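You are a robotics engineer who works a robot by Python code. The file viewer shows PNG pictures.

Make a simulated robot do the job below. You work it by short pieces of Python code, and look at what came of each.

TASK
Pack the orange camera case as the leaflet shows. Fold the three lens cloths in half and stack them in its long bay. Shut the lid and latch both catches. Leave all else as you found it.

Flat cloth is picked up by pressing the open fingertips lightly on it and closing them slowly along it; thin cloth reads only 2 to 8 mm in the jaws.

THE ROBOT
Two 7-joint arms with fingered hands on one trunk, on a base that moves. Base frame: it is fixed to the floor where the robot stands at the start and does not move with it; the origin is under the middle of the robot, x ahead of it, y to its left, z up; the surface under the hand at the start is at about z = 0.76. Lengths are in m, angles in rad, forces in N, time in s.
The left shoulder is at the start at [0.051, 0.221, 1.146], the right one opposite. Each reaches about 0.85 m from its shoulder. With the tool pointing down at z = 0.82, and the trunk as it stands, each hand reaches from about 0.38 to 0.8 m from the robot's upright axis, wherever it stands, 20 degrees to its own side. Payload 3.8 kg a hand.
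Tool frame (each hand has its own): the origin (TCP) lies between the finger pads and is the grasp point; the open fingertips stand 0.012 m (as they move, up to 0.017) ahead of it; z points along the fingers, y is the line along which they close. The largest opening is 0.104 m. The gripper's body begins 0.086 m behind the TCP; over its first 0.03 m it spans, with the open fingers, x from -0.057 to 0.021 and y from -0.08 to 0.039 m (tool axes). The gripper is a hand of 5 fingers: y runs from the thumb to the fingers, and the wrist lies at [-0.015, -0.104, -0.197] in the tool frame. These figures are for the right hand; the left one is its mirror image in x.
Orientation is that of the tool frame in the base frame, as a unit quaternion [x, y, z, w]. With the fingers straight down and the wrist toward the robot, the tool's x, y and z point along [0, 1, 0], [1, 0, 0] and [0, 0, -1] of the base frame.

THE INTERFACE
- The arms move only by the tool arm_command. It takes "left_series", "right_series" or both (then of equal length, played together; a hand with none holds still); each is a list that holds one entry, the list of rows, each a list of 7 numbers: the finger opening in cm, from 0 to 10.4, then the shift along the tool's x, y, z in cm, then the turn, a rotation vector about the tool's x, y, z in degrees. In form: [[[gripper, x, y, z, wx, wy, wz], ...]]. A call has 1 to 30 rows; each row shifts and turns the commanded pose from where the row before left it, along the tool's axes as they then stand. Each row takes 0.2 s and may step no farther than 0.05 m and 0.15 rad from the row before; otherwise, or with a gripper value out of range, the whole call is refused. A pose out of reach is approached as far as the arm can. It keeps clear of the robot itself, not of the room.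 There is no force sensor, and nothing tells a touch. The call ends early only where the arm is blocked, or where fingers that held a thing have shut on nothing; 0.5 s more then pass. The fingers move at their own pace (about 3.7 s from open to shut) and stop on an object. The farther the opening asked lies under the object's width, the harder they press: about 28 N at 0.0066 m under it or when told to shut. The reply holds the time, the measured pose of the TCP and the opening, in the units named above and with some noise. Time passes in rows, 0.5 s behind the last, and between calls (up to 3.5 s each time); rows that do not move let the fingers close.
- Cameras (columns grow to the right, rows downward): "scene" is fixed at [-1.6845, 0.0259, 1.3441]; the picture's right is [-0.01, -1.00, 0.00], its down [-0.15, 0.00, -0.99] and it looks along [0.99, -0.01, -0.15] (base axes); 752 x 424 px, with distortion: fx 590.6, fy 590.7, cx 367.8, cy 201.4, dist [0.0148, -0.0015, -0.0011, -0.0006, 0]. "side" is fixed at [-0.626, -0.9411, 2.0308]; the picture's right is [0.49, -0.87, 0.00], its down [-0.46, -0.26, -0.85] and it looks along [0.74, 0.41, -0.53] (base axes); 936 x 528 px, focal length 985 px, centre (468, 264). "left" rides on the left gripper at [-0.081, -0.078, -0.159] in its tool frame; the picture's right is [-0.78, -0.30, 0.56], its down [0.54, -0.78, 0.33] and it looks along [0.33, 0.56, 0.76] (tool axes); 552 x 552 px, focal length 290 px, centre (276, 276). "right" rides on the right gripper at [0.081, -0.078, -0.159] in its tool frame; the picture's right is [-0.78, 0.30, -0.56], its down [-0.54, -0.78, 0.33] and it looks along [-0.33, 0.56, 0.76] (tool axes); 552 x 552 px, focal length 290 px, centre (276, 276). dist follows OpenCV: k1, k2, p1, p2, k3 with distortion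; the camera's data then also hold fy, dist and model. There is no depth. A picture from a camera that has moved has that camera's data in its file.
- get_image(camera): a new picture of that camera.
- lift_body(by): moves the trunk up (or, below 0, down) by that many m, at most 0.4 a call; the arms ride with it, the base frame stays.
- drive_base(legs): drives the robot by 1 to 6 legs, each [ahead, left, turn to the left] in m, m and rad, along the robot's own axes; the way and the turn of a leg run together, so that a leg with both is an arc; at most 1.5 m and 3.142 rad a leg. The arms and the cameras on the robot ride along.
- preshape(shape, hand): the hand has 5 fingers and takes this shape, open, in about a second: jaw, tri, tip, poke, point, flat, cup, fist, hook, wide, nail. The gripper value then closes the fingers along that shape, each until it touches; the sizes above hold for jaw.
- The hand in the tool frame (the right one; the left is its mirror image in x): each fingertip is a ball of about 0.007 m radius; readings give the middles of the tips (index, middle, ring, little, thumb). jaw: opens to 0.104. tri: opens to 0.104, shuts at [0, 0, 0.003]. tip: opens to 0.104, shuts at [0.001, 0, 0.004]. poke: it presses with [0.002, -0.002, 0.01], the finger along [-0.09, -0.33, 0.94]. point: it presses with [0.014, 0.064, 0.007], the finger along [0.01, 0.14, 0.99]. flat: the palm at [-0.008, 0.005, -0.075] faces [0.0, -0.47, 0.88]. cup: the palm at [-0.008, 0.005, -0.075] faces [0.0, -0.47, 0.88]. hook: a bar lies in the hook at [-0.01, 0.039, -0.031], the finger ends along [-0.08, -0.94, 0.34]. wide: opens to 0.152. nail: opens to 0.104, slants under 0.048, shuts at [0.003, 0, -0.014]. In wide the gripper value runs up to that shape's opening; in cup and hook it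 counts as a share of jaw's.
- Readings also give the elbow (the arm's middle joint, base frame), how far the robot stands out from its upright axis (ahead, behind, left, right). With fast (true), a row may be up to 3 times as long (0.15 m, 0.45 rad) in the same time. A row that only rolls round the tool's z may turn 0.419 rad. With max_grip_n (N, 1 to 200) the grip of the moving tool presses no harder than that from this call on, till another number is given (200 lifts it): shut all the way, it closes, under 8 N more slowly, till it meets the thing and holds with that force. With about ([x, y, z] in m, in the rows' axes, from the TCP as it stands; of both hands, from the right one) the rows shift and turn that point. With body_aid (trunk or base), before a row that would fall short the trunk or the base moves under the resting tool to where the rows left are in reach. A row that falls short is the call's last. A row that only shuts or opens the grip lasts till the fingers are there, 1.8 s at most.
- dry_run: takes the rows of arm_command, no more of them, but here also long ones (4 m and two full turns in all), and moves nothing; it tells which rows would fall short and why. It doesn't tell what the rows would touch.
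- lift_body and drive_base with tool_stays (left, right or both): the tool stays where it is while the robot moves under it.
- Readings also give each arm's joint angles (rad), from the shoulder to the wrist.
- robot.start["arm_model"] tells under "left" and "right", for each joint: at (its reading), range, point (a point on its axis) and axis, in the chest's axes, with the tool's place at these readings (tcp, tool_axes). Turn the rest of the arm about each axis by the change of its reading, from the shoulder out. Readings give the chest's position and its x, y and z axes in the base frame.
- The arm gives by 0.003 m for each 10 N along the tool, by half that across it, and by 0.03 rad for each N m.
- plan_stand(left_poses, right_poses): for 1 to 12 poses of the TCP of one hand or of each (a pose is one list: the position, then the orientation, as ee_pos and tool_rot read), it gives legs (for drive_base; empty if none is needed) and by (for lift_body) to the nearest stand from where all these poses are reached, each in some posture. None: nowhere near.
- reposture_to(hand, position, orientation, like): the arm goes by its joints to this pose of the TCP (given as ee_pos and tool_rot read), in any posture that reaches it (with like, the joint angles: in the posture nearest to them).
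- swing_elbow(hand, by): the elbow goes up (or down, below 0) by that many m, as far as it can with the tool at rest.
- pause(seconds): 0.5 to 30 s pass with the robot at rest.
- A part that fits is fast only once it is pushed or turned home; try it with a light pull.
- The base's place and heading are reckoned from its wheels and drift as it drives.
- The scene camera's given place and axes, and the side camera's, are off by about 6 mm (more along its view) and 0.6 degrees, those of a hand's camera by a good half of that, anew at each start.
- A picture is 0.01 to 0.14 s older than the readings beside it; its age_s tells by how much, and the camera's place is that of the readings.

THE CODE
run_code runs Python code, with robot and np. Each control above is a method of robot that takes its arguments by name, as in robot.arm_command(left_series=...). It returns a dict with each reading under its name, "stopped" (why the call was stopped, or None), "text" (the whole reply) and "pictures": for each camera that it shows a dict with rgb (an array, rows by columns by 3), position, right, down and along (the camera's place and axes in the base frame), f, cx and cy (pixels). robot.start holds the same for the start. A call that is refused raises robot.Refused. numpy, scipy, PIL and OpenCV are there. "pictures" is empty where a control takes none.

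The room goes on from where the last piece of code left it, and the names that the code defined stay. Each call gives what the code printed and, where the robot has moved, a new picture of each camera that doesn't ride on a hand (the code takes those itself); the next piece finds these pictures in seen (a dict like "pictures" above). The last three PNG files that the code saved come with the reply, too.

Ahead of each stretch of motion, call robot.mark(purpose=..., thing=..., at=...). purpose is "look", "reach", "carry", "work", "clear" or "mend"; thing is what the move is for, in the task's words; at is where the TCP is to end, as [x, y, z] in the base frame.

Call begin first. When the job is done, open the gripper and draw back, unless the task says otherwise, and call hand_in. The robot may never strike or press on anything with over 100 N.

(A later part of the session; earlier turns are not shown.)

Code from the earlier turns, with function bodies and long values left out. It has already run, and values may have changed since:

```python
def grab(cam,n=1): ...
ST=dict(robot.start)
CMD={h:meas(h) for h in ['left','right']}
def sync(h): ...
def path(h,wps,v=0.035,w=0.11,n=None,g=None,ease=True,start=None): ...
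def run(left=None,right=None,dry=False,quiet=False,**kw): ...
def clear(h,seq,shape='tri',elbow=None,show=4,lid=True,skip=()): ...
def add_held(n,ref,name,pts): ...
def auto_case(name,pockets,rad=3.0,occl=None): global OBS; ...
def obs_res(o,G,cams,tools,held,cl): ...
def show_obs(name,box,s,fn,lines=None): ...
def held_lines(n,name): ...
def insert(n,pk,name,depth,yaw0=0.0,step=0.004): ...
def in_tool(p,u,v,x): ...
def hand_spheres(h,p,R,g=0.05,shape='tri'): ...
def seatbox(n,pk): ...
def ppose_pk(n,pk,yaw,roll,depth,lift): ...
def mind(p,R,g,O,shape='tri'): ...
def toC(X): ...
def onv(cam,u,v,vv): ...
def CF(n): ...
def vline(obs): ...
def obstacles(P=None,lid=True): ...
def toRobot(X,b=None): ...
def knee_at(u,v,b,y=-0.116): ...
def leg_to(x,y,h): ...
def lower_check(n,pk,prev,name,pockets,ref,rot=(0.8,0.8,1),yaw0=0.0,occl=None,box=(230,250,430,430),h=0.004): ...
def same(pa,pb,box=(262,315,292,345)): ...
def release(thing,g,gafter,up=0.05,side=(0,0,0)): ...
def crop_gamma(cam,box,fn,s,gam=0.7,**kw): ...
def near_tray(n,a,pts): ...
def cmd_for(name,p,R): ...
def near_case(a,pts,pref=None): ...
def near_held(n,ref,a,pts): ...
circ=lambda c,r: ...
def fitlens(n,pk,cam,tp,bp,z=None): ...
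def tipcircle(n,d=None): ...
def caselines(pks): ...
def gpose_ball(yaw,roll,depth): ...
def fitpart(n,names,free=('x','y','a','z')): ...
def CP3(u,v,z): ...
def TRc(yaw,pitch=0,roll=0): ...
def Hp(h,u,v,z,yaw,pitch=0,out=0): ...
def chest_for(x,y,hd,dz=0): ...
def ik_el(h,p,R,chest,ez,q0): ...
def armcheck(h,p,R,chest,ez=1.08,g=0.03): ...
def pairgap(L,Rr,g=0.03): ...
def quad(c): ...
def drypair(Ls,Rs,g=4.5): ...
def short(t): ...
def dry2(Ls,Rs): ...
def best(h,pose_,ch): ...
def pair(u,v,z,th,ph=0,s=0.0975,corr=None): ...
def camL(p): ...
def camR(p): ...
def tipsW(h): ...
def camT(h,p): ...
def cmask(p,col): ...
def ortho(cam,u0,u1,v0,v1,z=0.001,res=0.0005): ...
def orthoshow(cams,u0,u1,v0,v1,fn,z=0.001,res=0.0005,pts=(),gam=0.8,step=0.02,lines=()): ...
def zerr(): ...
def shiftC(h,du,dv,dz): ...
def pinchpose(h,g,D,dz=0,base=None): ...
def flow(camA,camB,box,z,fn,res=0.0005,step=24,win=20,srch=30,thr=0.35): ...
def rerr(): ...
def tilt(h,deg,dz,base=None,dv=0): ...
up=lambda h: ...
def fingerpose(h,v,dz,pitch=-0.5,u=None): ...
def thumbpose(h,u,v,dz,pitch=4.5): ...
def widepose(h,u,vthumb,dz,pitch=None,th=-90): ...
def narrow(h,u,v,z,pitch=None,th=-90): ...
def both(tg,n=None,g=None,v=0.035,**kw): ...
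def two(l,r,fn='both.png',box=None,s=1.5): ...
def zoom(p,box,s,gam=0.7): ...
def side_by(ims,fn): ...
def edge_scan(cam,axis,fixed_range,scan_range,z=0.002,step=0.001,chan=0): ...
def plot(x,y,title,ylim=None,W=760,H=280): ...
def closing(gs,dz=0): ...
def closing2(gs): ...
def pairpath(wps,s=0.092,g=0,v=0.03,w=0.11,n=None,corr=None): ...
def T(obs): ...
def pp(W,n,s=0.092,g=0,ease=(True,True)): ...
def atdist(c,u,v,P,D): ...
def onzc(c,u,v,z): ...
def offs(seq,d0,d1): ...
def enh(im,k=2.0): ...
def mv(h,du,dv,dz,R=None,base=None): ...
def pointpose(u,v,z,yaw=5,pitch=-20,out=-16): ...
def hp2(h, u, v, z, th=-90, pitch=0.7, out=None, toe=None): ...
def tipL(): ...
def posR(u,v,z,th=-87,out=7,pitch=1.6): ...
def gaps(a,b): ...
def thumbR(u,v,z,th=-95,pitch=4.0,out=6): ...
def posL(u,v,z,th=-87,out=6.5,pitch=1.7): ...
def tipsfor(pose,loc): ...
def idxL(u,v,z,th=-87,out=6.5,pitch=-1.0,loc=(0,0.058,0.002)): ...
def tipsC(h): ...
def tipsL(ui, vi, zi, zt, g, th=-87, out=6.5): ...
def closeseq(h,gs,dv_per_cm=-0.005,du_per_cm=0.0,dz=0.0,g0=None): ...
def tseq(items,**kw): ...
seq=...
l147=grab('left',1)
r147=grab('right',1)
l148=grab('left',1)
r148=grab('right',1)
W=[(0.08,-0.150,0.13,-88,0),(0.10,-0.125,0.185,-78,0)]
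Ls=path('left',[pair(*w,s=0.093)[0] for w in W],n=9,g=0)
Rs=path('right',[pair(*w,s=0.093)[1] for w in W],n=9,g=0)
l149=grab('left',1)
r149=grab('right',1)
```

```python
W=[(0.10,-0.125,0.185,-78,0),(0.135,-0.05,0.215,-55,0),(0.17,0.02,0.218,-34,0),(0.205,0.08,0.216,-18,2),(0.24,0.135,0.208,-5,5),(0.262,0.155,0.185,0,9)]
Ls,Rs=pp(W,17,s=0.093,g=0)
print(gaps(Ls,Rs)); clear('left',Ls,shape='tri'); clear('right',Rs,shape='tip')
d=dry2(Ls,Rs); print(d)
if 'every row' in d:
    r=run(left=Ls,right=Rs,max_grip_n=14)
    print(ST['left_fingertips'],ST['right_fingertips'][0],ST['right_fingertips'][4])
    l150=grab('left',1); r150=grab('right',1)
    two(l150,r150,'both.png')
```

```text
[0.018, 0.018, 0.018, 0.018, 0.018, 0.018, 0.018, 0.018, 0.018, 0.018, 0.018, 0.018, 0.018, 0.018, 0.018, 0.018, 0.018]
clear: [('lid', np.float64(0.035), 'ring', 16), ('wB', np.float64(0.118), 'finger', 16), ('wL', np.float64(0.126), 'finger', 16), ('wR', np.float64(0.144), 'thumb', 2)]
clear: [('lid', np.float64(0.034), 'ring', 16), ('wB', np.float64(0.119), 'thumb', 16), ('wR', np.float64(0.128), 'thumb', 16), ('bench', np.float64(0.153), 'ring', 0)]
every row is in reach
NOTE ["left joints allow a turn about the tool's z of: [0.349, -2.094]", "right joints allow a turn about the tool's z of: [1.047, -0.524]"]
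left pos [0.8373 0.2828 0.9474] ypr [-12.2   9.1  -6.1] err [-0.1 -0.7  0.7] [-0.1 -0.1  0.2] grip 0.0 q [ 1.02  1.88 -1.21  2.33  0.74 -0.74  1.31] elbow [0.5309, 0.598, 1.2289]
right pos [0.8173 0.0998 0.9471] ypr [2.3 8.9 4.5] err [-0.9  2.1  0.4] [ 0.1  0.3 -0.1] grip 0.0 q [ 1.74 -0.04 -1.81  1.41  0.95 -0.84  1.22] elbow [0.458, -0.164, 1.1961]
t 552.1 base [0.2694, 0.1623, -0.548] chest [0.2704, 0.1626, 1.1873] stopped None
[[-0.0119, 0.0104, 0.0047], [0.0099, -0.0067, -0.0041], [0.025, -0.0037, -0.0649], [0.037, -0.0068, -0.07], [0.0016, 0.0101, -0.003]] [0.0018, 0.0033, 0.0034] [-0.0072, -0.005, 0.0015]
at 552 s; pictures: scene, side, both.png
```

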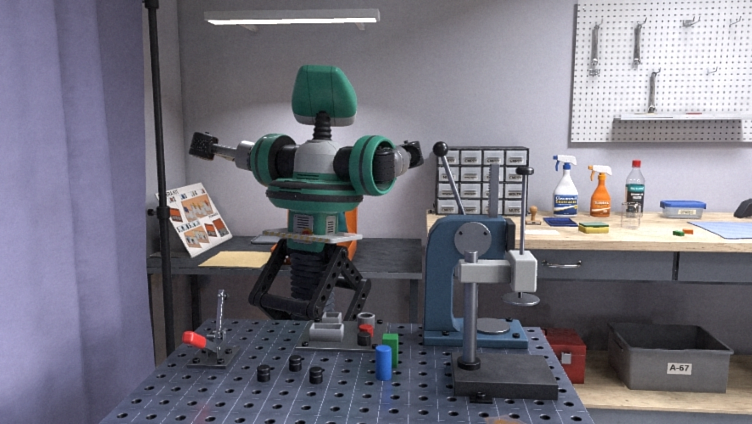

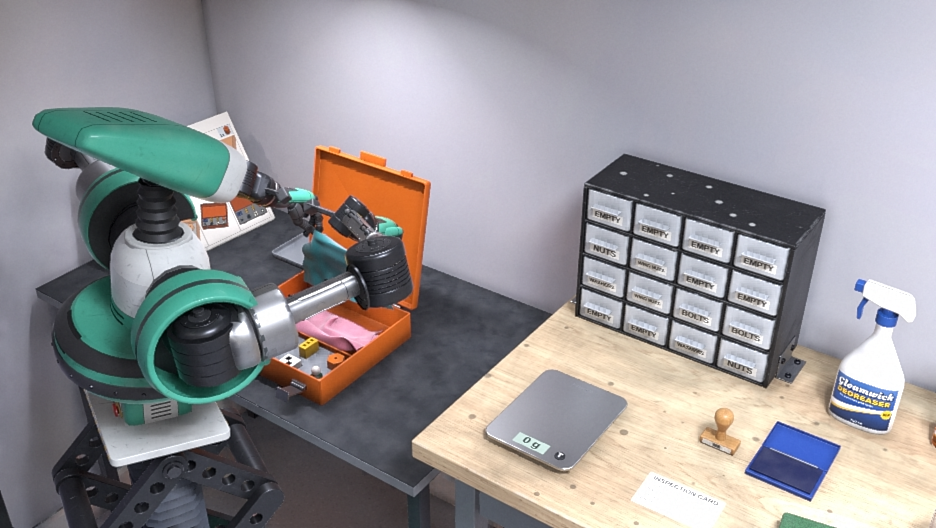

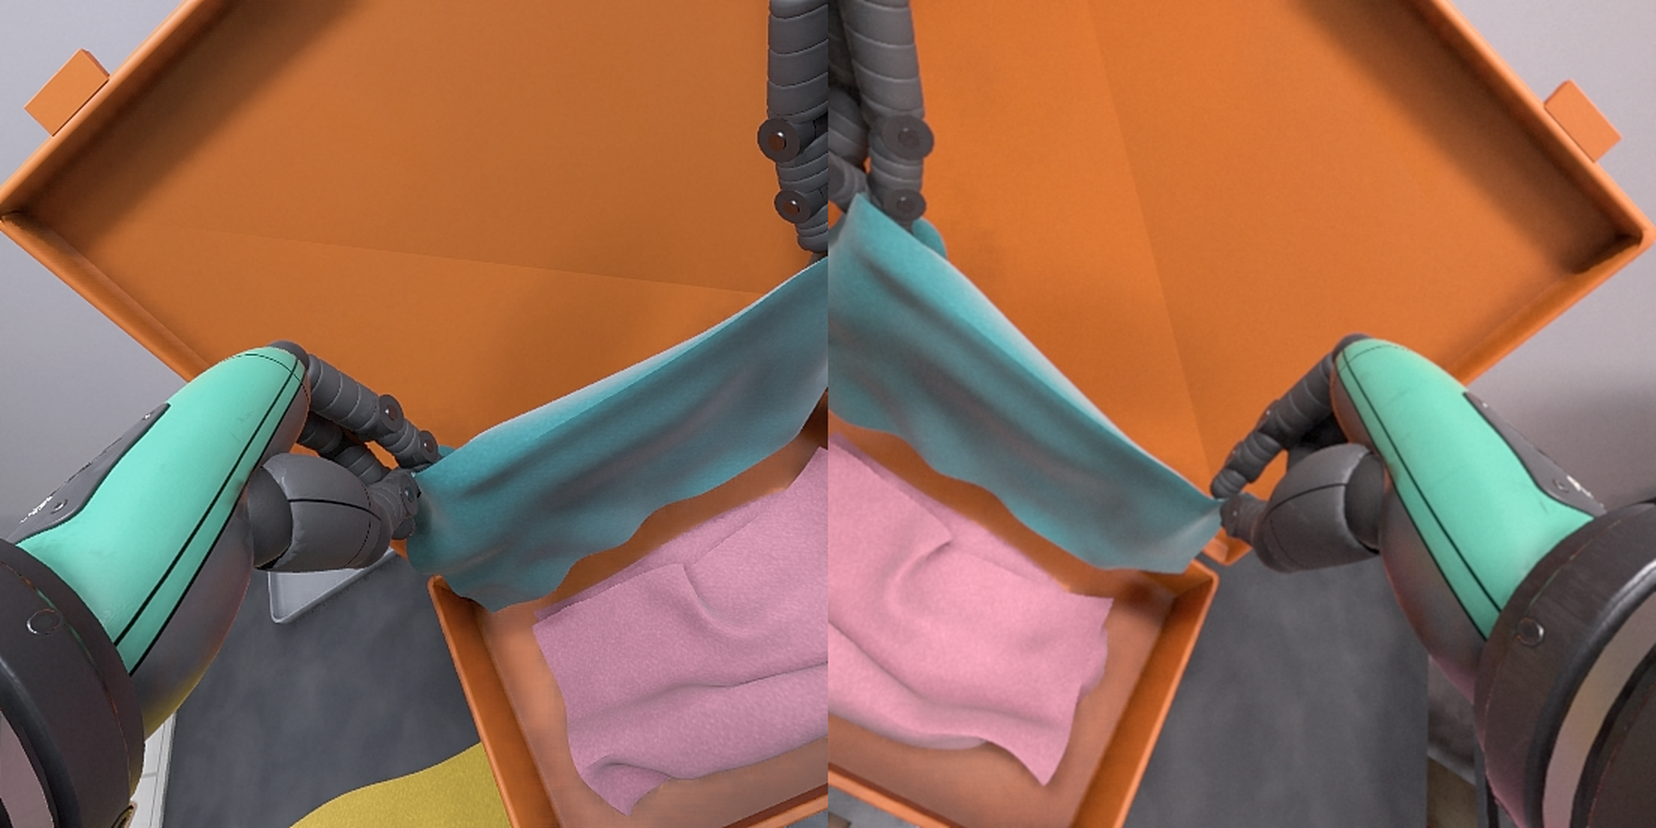

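```python
cl=camT('left',l150); cr=camT('right',r150)
def onu(c,x,y,u):
    a=np.array(onzc(c,x,y,0.0)); b=np.array(onzc(c,x,y,0.1))
    a=np.r_[a[:2],0.0]; b=np.r_[b[:2],0.1]
    t=(u-a[0])/(b[0]-a[0]); return np.round(a+t*(b-a),3)
for nm,c,pts in [('L',cl,[(490,610),(560,580),(590,555),(640,520),(690,497),(800,432),(410,560)]),('R',cr,[(362,570),(280,567),(215,540),(160,487),(100,455),(30,410)])]:
    for x,y in pts: print(nm,(x,y),onu(c,x/1.5,y/1.5,0.255),onu(c,x/1.5,y/1.5,0.262))
print(T([(cl,645/1.5,515/1.5),(cr,160/1.5,487/1.5)]))
print(T([(cl,565/1.5,572/1.5),(cr,90/1.5,432/1.5)]))
S=seen['side']
zoom(S,(270,180,430,380),5).save('z.png')
```

```text
L (490, 610) [0.255 0.277 0.053] [0.262 0.283 0.034]
L (560, 580) [0.255 0.229 0.035] [0.262 0.232 0.014]
L (590, 555) [0.255 0.203 0.047] [0.262 0.204 0.027]
L (640, 520) [0.255 0.166 0.055] [0.262 0.164 0.035]
L (690, 497) [0.255 0.134 0.045] [0.262 0.129 0.025]
L (800, 432) [0.255 0.063 0.045] [0.262 0.054 0.025]
L (410, 560) [0.255 0.272 0.163] [0.262 0.277 0.15 ]
R (362, 570) [0.255 0.045 0.123] [0.262 0.041 0.108]
R (280, 567) [0.255 0.076 0.064] [0.262 0.073 0.045]
R (215, 540) [0.255 0.117 0.043] [0.262 0.118 0.023]
R (160, 487) [0.255 0.161 0.067] [0.262 0.164 0.049]
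R (100, 455) [0.255 0.199 0.059] [0.262 0.205 0.04 ]
R (30, 410) [0.255 0.243 0.058] [0.262 0.251 0.039]
(array([0.8235, 0.1984, 0.8169]), [1.7, 1.7])
(array([0.8398, 0.2577, 0.7892]), [7.0, 7.0])
at 552 s; pictures: z.png
```

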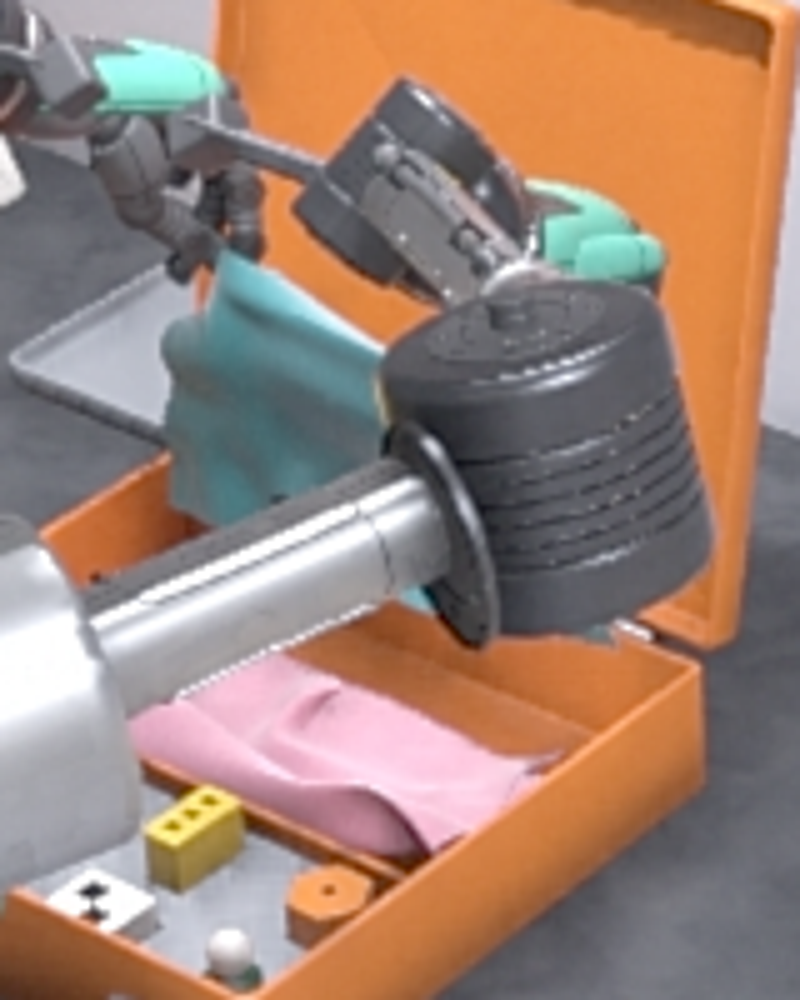

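```python
VB=0.157
W=[(0.262,0.155,0.185,0,9),(0.278,VB,0.170,0,20),(0.287,VB,0.152,0,28),(0.283,VB,0.137,0,26),(0.262,VB,0.129,0,18),(0.235,VB,0.118,0,14),(0.205,VB,0.098,0,14),(0.178,VB,0.072,0,13),(0.162,VB,0.05,0,11)]
Ls,Rs=pp(W,24,s=0.093,g=0)
print(min(gaps(Ls,Rs))); clear('left',Ls,shape='tri'); clear('right',Rs,shape='tip')
d=dry2(Ls,Rs); print(d)
if 'every row' in d:
    r=run(left=Ls,right=Rs)
    print(ST['left_fingertips'],ST['right_fingertips'][0],ST['right_fingertips'][4])
    l151=grab('left',1); r151=grab('right',1)
    two(l151,r151,'both.png')
```

```text
0.018
clear: [('lid', np.float64(0.008), 'finger', 5), ('div', np.float64(0.025), 'thumb', 23), ('wL', np.float64(0.033), 'little', 23), ('blue', np.float64(0.034), 'thumb', 23)]
clear: [('lid', np.float64(0.01), 'finger', 5), ('div', np.float64(0.026), 'thumb', 23), ('hex', np.float64(0.034), 'thumb', 23), ('wR', np.float64(0.036), 'little', 23)]
every row is in reach
NOTE ["left joints allow a turn about the tool's z of: [5.411, -1.571]", "right joints allow a turn about the tool's z of: [1.571, -1.92]"]
left pos [0.7386 0.2951 0.8127] ypr [-12.2  11.3  -5.9] err [ 0.6 -0.7  1. ] [-0.4 -0.1  0.3] grip 0.0 q [ 0.92  1.79 -1.74  2.42 -0.26 -0.81  2.03] elbow [0.545, 0.5949, 1.2038]
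right pos [0.719  0.1114 0.8128] ypr [ 2.1 10.8  4. ] err [0.1 1.4 1.1] [0.1 0.1 0.1] grip 0.0 q [ 1.49  0.07 -1.99  1.7   0.38 -0.94  1.64] elbow [0.438, -0.1891, 1.1178]
t 557.5 base [0.2694, 0.1624, -0.548] chest [0.2705, 0.1627, 1.1872] stopped None
[[-0.0119, 0.0104, 0.0047], [0.0099, -0.0067, -0.0041], [0.025, -0.0037, -0.0649], [0.037, -0.0068, -0.07], [0.0016, 0.0101, -0.003]] [0.0018, 0.0033, 0.0034] [-0.0072, -0.005, 0.0015]
at 557 s; pictures: scene, side, both.png
```

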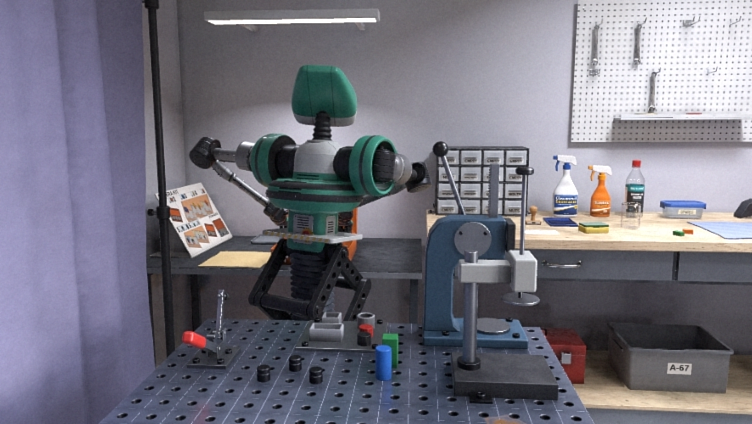

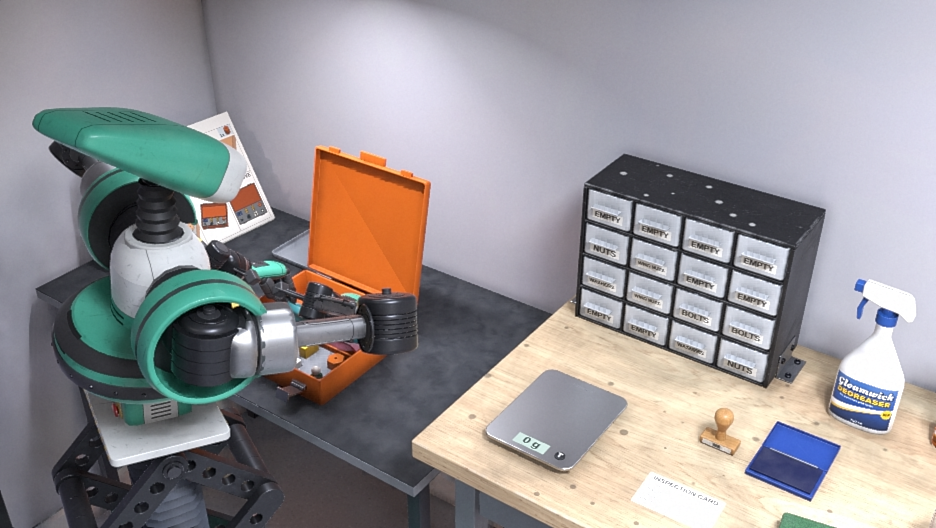

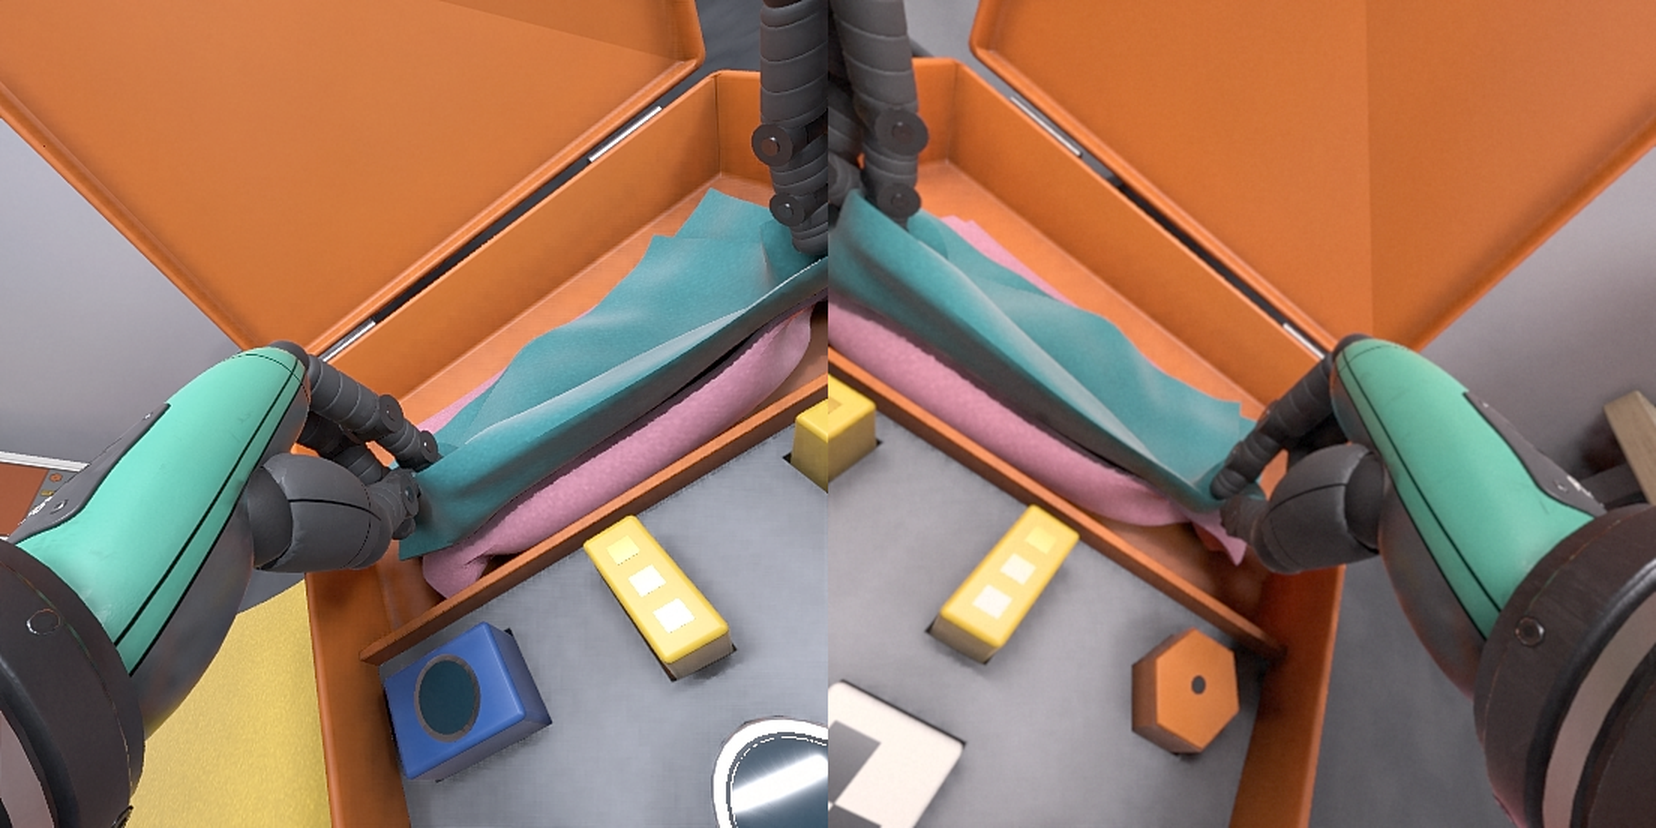

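```python
cl=camT('left',l151); cr=camT('right',r151)
orthoshow([cl,cr],0.10,0.30,-0.01,0.32,'ortho.png',z=0.012,res=0.00045)
W=[(0.162,VB,0.05,0,11),(0.152,VB,0.041,0,10),(0.152,VB,0.034,0,9)]
Ls,Rs=pp(W,4,s=0.093,g=0)
clear('left',Ls,shape='tri'); clear('right',Rs,shape='tip')
L2=[(Ls[-1][0],Ls[-1][1],2.2)]; R2=[(Rs[-1][0],Rs[-1][1],2.2)]
clear('left',L2,shape='tri'); clear('right',R2,shape='tip')
```

```text
clear: [('div', np.float64(0.008), 'thumb', 3), ('wL', np.float64(0.016), 'little', 3), ('blue', np.float64(0.019), 'thumb', 3), ('bat1', np.float64(0.049), 'thumb', 3)]
clear: [('div', np.float64(0.009), 'thumb', 3), ('hex', np.float64(0.018), 'thumb', 3), ('wR', np.float64(0.021), 'little', 3), ('bat2', np.float64(0.044), 'thumb', 3)]
clear: [('div', np.float64(-0.001), 'thumb', 0), ('blue', np.float64(0.009), 'thumb', 0), ('wL', np.float64(0.016), 'little', 0), ('bat1', np.float64(0.047), 'thumb', 0)]
clear: [('div', np.float64(-0.001), 'thumb', 0), ('hex', np.float64(0.008), 'thumb', 0), ('wR', np.float64(0.021), 'little', 0), ('bat2', np.float64(0.042), 'thumb', 0)]
at 557 s; pictures: ortho.png
```

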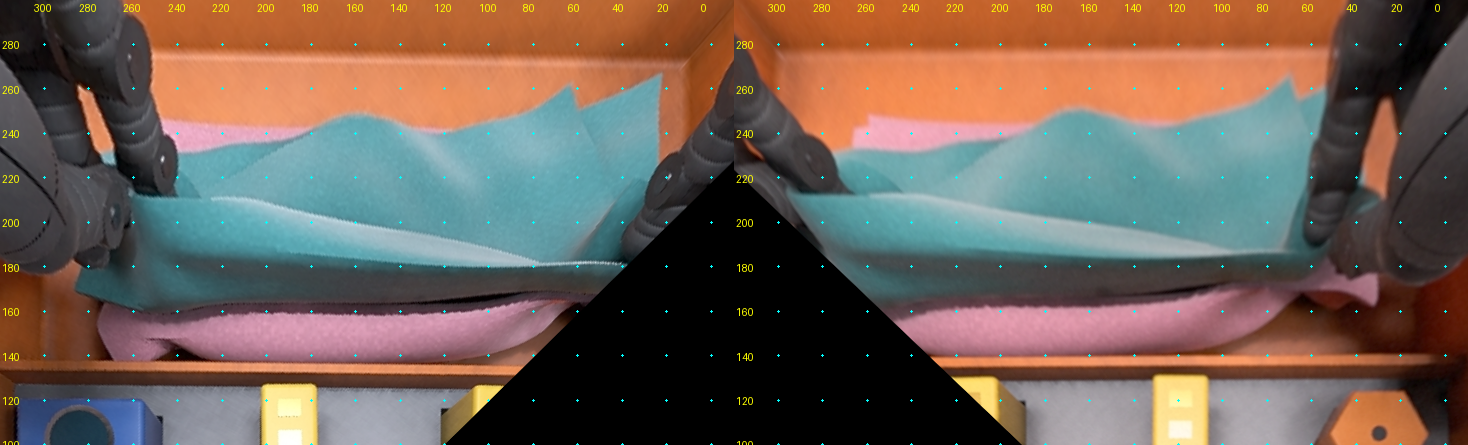

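```python
pl=pair(0.139,VB+0.002,0.048,0,9,s=0.093)[0]; pr=pair(0.148,VB,0.042,0,9,s=0.093)[1]
Ls=path('left',[pl],n=4,g=0); Rs=path('right',[pr],n=4,g=0)
print(gaps(Ls,Rs))
clear('left',Ls+[(pl[0],pl[1],2.2)],shape='tri'); clear('right',Rs+[(pr[0],pr[1],2.2)],shape='tip')
r=run(left=Ls,right=Rs)
l152=grab('left',1); r152=grab('right',1)
two(l152,r152,'both.png')
cl=camT('left',l152); cr=camT('right',r152)
orthoshow([cl,cr],0.10,0.30,-0.01,0.32,'ortho.png',z=0.012,res=0.00045)
```

```text
[0.018, 0.019, 0.02, 0.02]
clear: [('div', np.float64(-0.0), 'thumb', 4), ('blue', np.float64(0.006), 'thumb', 4), ('wL', np.float64(0.03), 'little', 3), ('bat1', np.float64(0.047), 'thumb', 4)]
clear: [('div', np.float64(0.001), 'thumb', 4), ('hex', np.float64(0.01), 'thumb', 4), ('wR', np.float64(0.028), 'little', 4), ('bat2', np.float64(0.041), 'thumb', 4)]
NOTE ["left joints allow a turn about the tool's z of: [5.411, -1.571]", "right joints allow a turn about the tool's z of: [1.571, -2.094]"]
left pos [0.7159 0.2997 0.8107] ypr [-12.1   9.3  -6.2] err [ 0.4 -0.4  1. ] [-0.3 -0.2  0.2] grip 0.0 q [ 0.9   1.83 -1.76  2.46 -0.27 -0.81  2.04] elbow [0.5381, 0.5981, 1.211]
right pos [0.7049 0.114  0.8045] ypr [2.4 9.1 4.3] err [-0.1  2.6  0.8] [-0.2  0.1 -0.2] grip 0.0 q [ 1.48  0.08 -1.99  1.72  0.4  -0.95  1.64] elbow [0.436, -0.19, 1.1142]
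t 558.6 base [0.2695, 0.1623, -0.548] chest [0.2705, 0.1628, 1.1872] stopped None
at 559 s; pictures: scene, side, both.png, ortho.png
```

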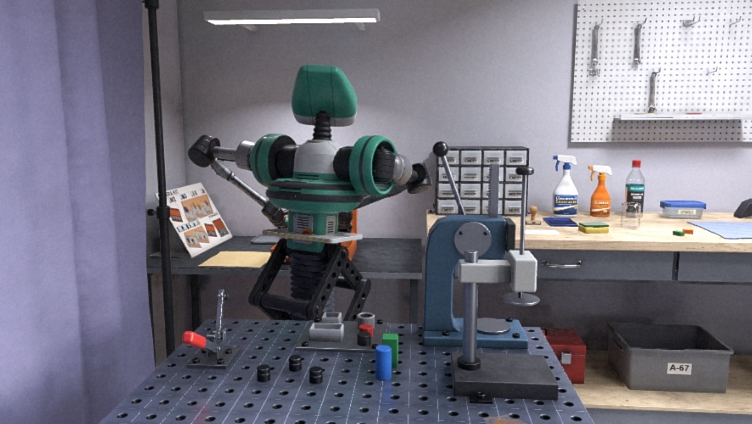

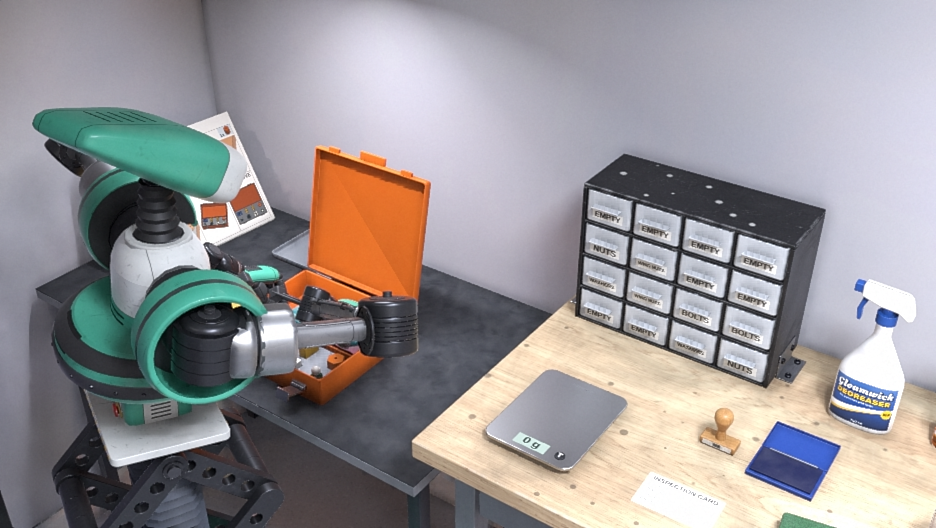

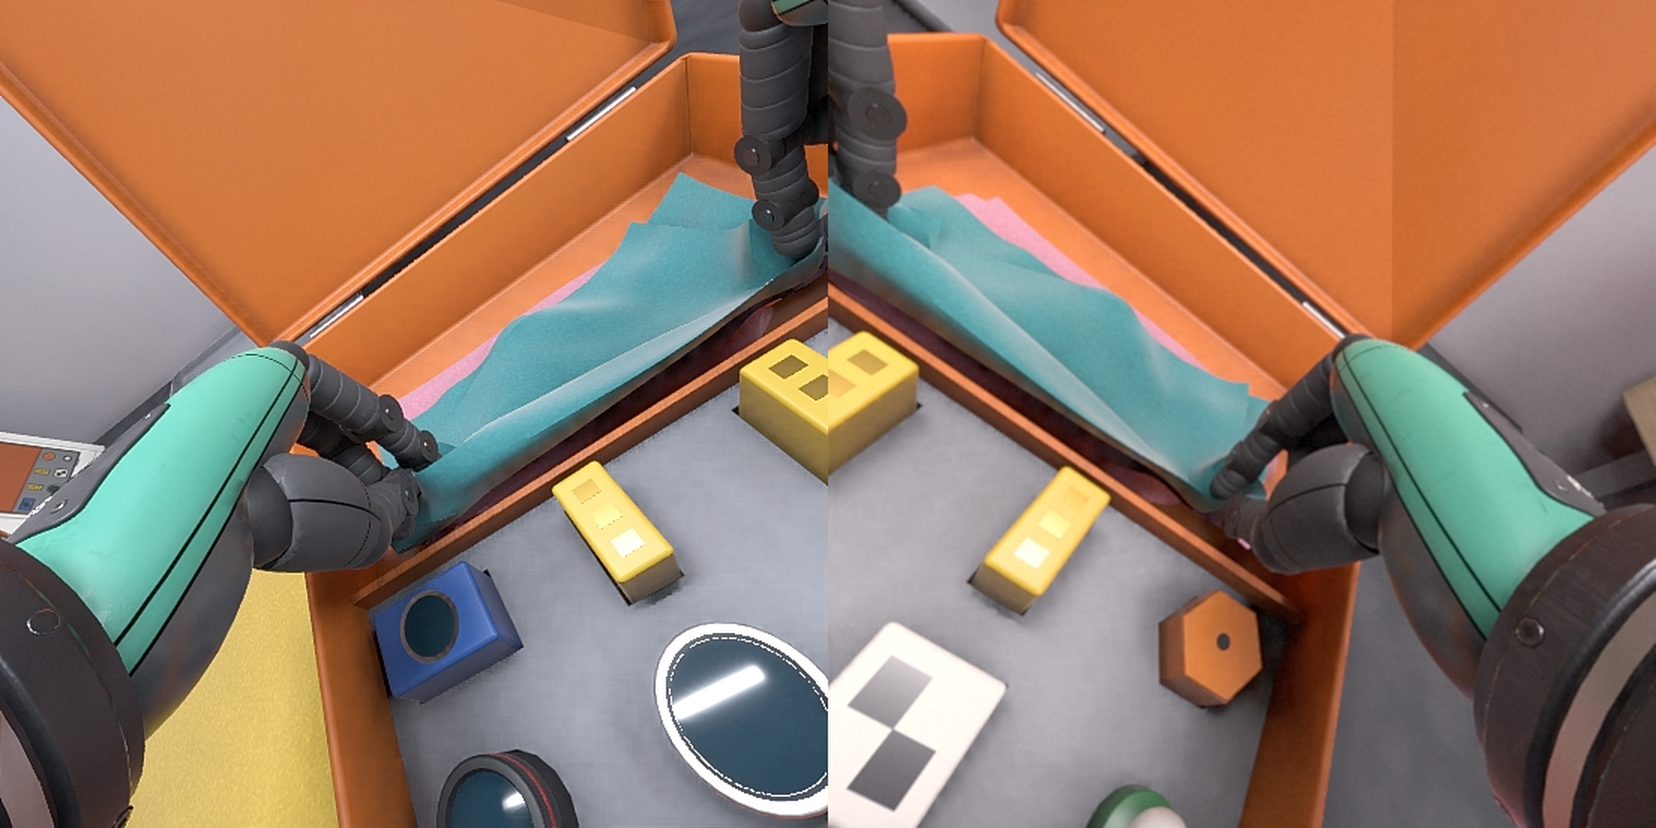

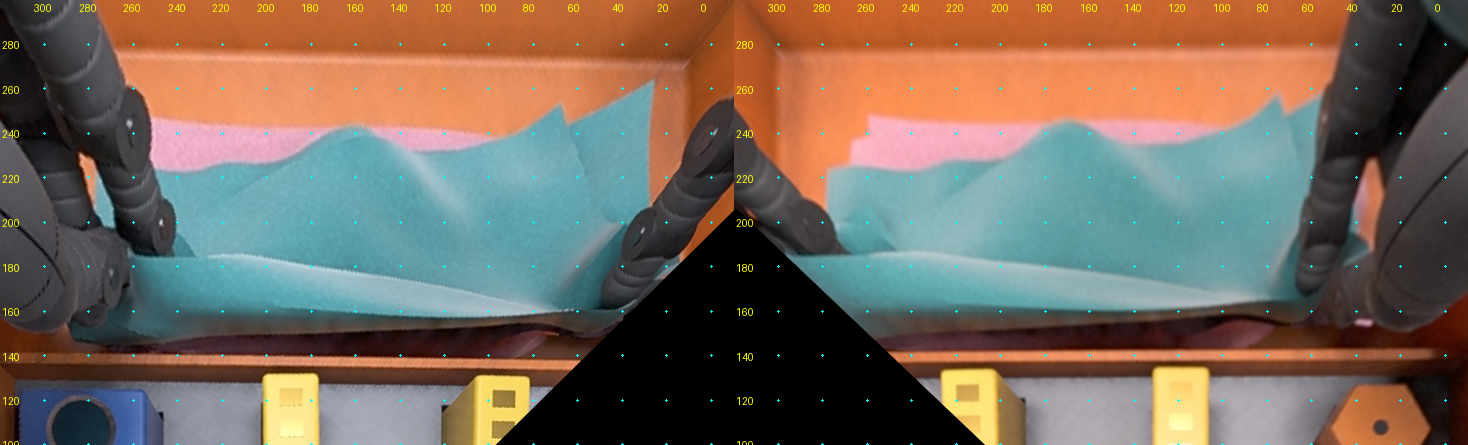

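```python
robot.mark(purpose='clear',thing='teal lens cloth',at=[float(x) for x in pair(0.165,VB,0.12,0,9,s=0.096)[1][0]])
pl1=pair(0.149,VB+0.002,0.047,0,9,s=0.093)[0]; pr1=pair(0.153,VB,0.041,0,9,s=0.093)[1]
Ls=path('left',[pl1],n=4,g=2.0); Rs=path('right',[pr1],n=4,g=2.0)
Ls+=[Ls[-1]]; Rs+=[Rs[-1]]
clear('left',Ls,shape='tri'); clear('right',Rs,shape='tip')
r=run(left=Ls,right=Rs)
print(ST['left_fingertips'],ST['right_fingertips'][0],ST['right_fingertips'][4])
l153=grab('left',1); r153=grab('right',1)
two(l153,r153,'both.png')
```

```text
clear: [('div', np.float64(0.0), 'thumb', 0), ('blue', np.float64(0.009), 'thumb', 0), ('wL', np.float64(0.029), 'little', 3), ('bat1', np.float64(0.047), 'thumb', 0)]
clear: [('div', np.float64(0.002), 'thumb', 0), ('hex', np.float64(0.012), 'thumb', 0), ('wR', np.float64(0.027), 'little', 3), ('bat2', np.float64(0.042), 'thumb', 0)]
NOTE ["left joints allow a turn about the tool's z of: [5.411, -1.571]", "right joints allow a turn about the tool's z of: [1.571, -1.92]"]
left pos [0.7258 0.2999 0.8088] ypr [-12.2   9.1  -6.1] err [0.4 0.8 0.1] [-0.2 -0.   0.2] grip 0.0214 q [ 0.9   1.81 -1.74  2.44 -0.24 -0.79  2.02] elbow [0.5409, 0.597, 1.2089]
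right pos [0.7102 0.1103 0.8028] ypr [2.3 9.  4.1] err [ 0.2 -0.6  0.1] [-0.1 -0.2 -0.1] grip 0.0177 q [ 1.48  0.07 -1.99  1.7   0.4  -0.94  1.62] elbow [0.436, -0.19, 1.1142]
t 560.1 base [0.2694, 0.1623, -0.548] chest [0.2705, 0.1627, 1.1872] stopped None
[[-0.009, 0.0169, 0.0042], [0.0087, 0.0168, 0.0038], [0.0255, -0.0063, -0.0559], [0.0378, -0.0075, -0.0618], [0.0003, -0.0175, 0.0028]] [0.0006, 0.0171, 0.004] [0.0003, -0.0176, 0.0036]
at 560 s; pictures: scene, side, both.png
```

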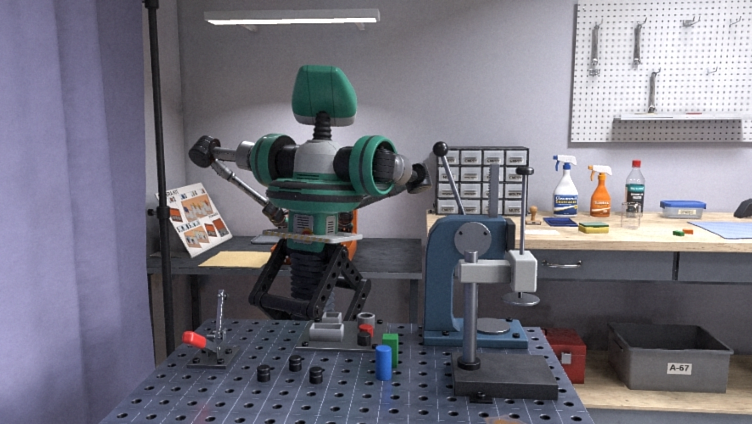

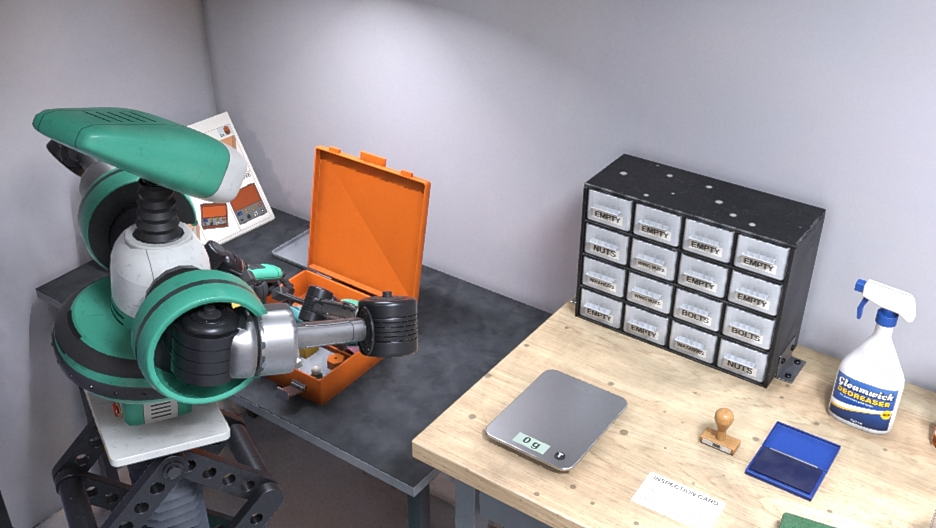

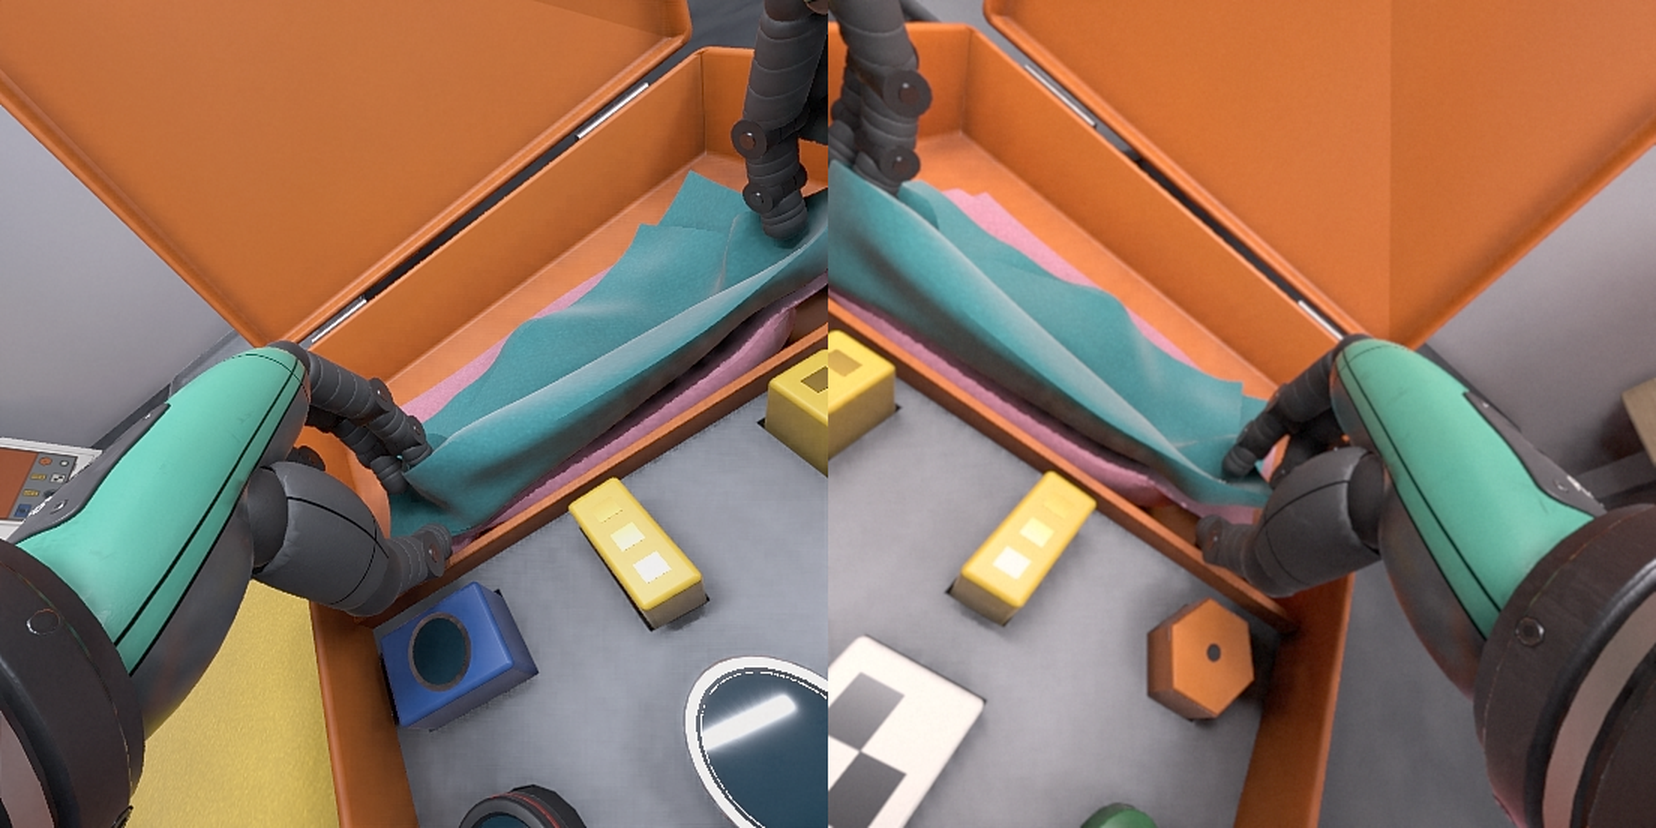

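```python
pl2=pair(0.150,VB+0.004,0.085,0,9,s=0.094)[0]; pr2=pair(0.152,VB-0.002,0.08,0,9,s=0.094)[1]
pl3=pair(0.165,VB+0.004,0.115,0,7,s=0.097)[0]; pr3=pair(0.165,VB-0.004,0.115,0,7,s=0.097)[1]
Ls=path('left',[pl2,pl3],n=6,g=2.0); Rs=path('right',[pr2,pr3],n=6,g=2.0)
r=run(left=Ls,right=Rs,max_grip_n=200)
l154=grab('left',2); r154=grab('right',2)
two(l154,r154,'both.png')
cl=camT('left',l154); cr=camT('right',r154)
orthoshow([cl,cr],0.10,0.30,-0.01,0.32,'ortho.png',z=0.012,res=0.00045)
```

```text
NOTE ['left hand out of reach, approached as far as the arm can: row 3 (row 3: joint 4 at its end (1 is at the shoulder); short by 0.006 m and 0.0 rad)', "left joints allow a turn about the tool's z of: [5.411, 0.0]", "right joints allow a turn about the tool's z of: [1.745, -2.094]"]
STOPPED None
left pos [0.7275 0.3028 0.8418] ypr [-12.3   9.1  -6.1] err [-14.6  -0.6 -34.9] [-2.1  0.1  0.6] grip 0.0184 q [ 0.92  1.92 -1.66  2.51 -0.12 -0.75  1.93] elbow [0.5199, 0.6018, 1.2308]
right pos [0.709  0.1072 0.8442] ypr [2.4 8.6 4.1] err [-12.3   5.5 -32.5] [-1.7 -0.4 -0.3] grip 0.0177 q [ 1.58  0.1  -1.95  1.78  0.51 -0.97  1.6 ] elbow [0.4372, -0.2, 1.143]
t 561.2 base [0.2694, 0.1623, -0.548] chest [0.2705, 0.1627, 1.1867] stopped None
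at 561 s; pictures: scene, side, both.png, ortho.png
```

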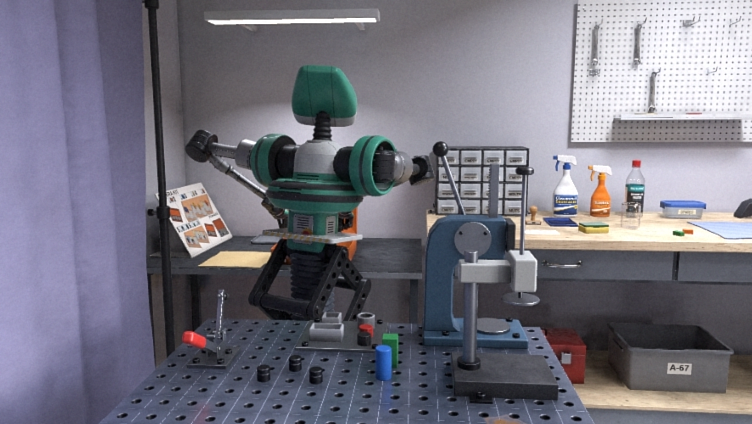

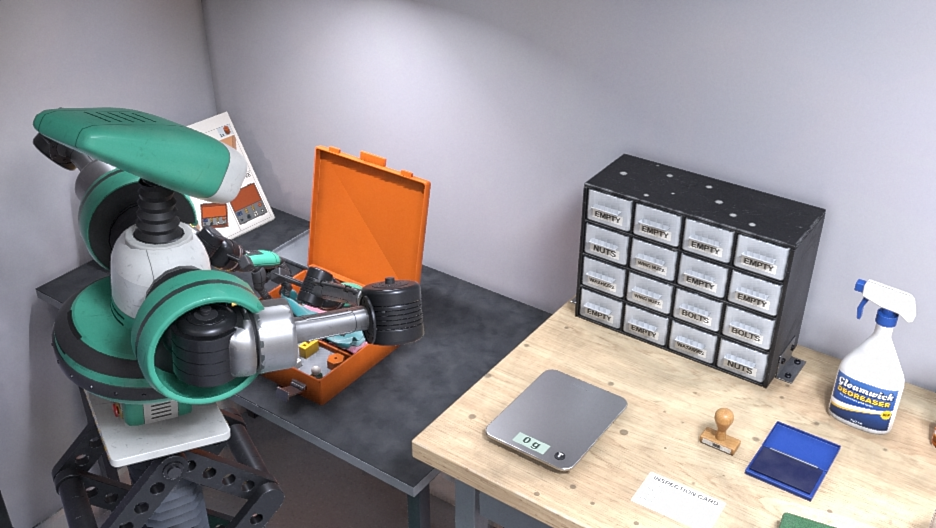

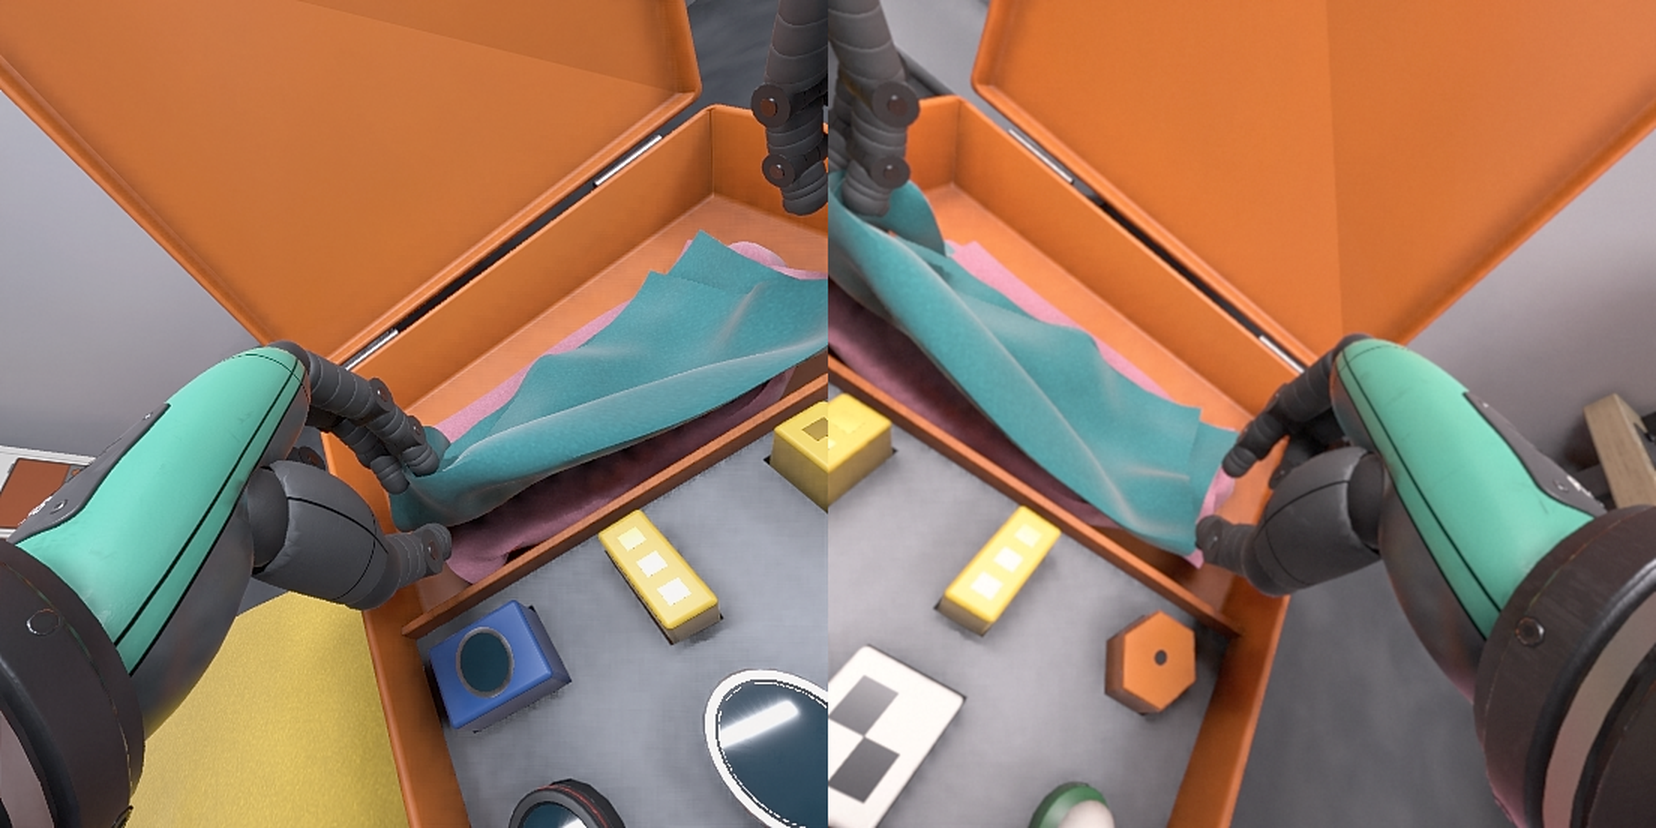

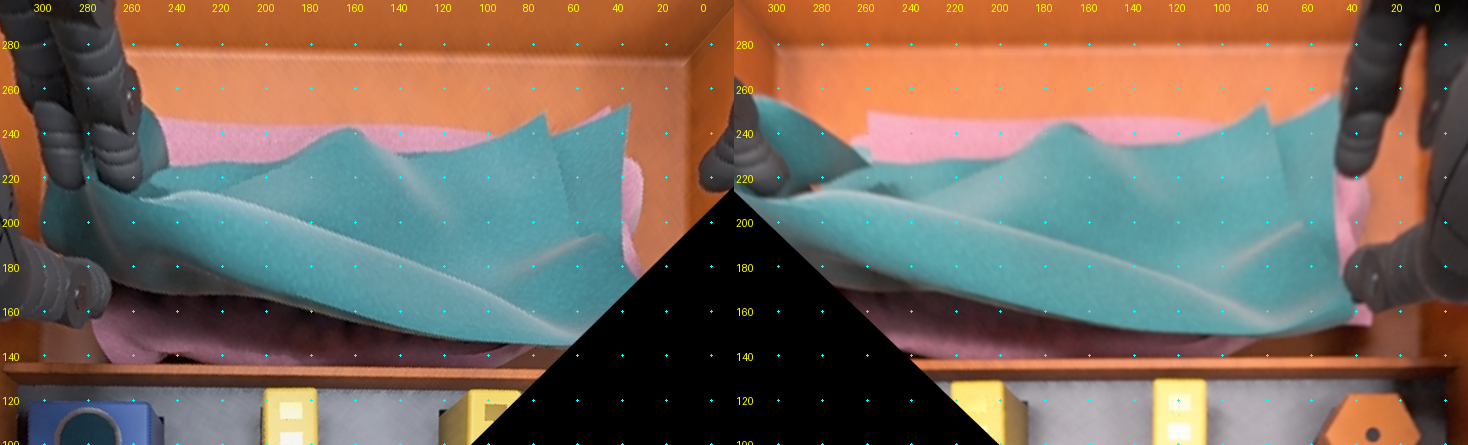

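```python
sync('left'); sync('right')
side_by([zoom(l154,(220,230,400,410),4.2),zoom(r154,(0,80,180,260),4.2)],'z.png')
zoom(seen['side'],(240,260,400,380),6).save('z2.png')
print([np.round(toC(CMD[h][0]),4) for h in ('left','right')])
```

```text
[array([0.1502, 0.2563, 0.0835]), array([0.1519, 0.0599, 0.0859])]
at 561 s; pictures: z.png, z2.png
```

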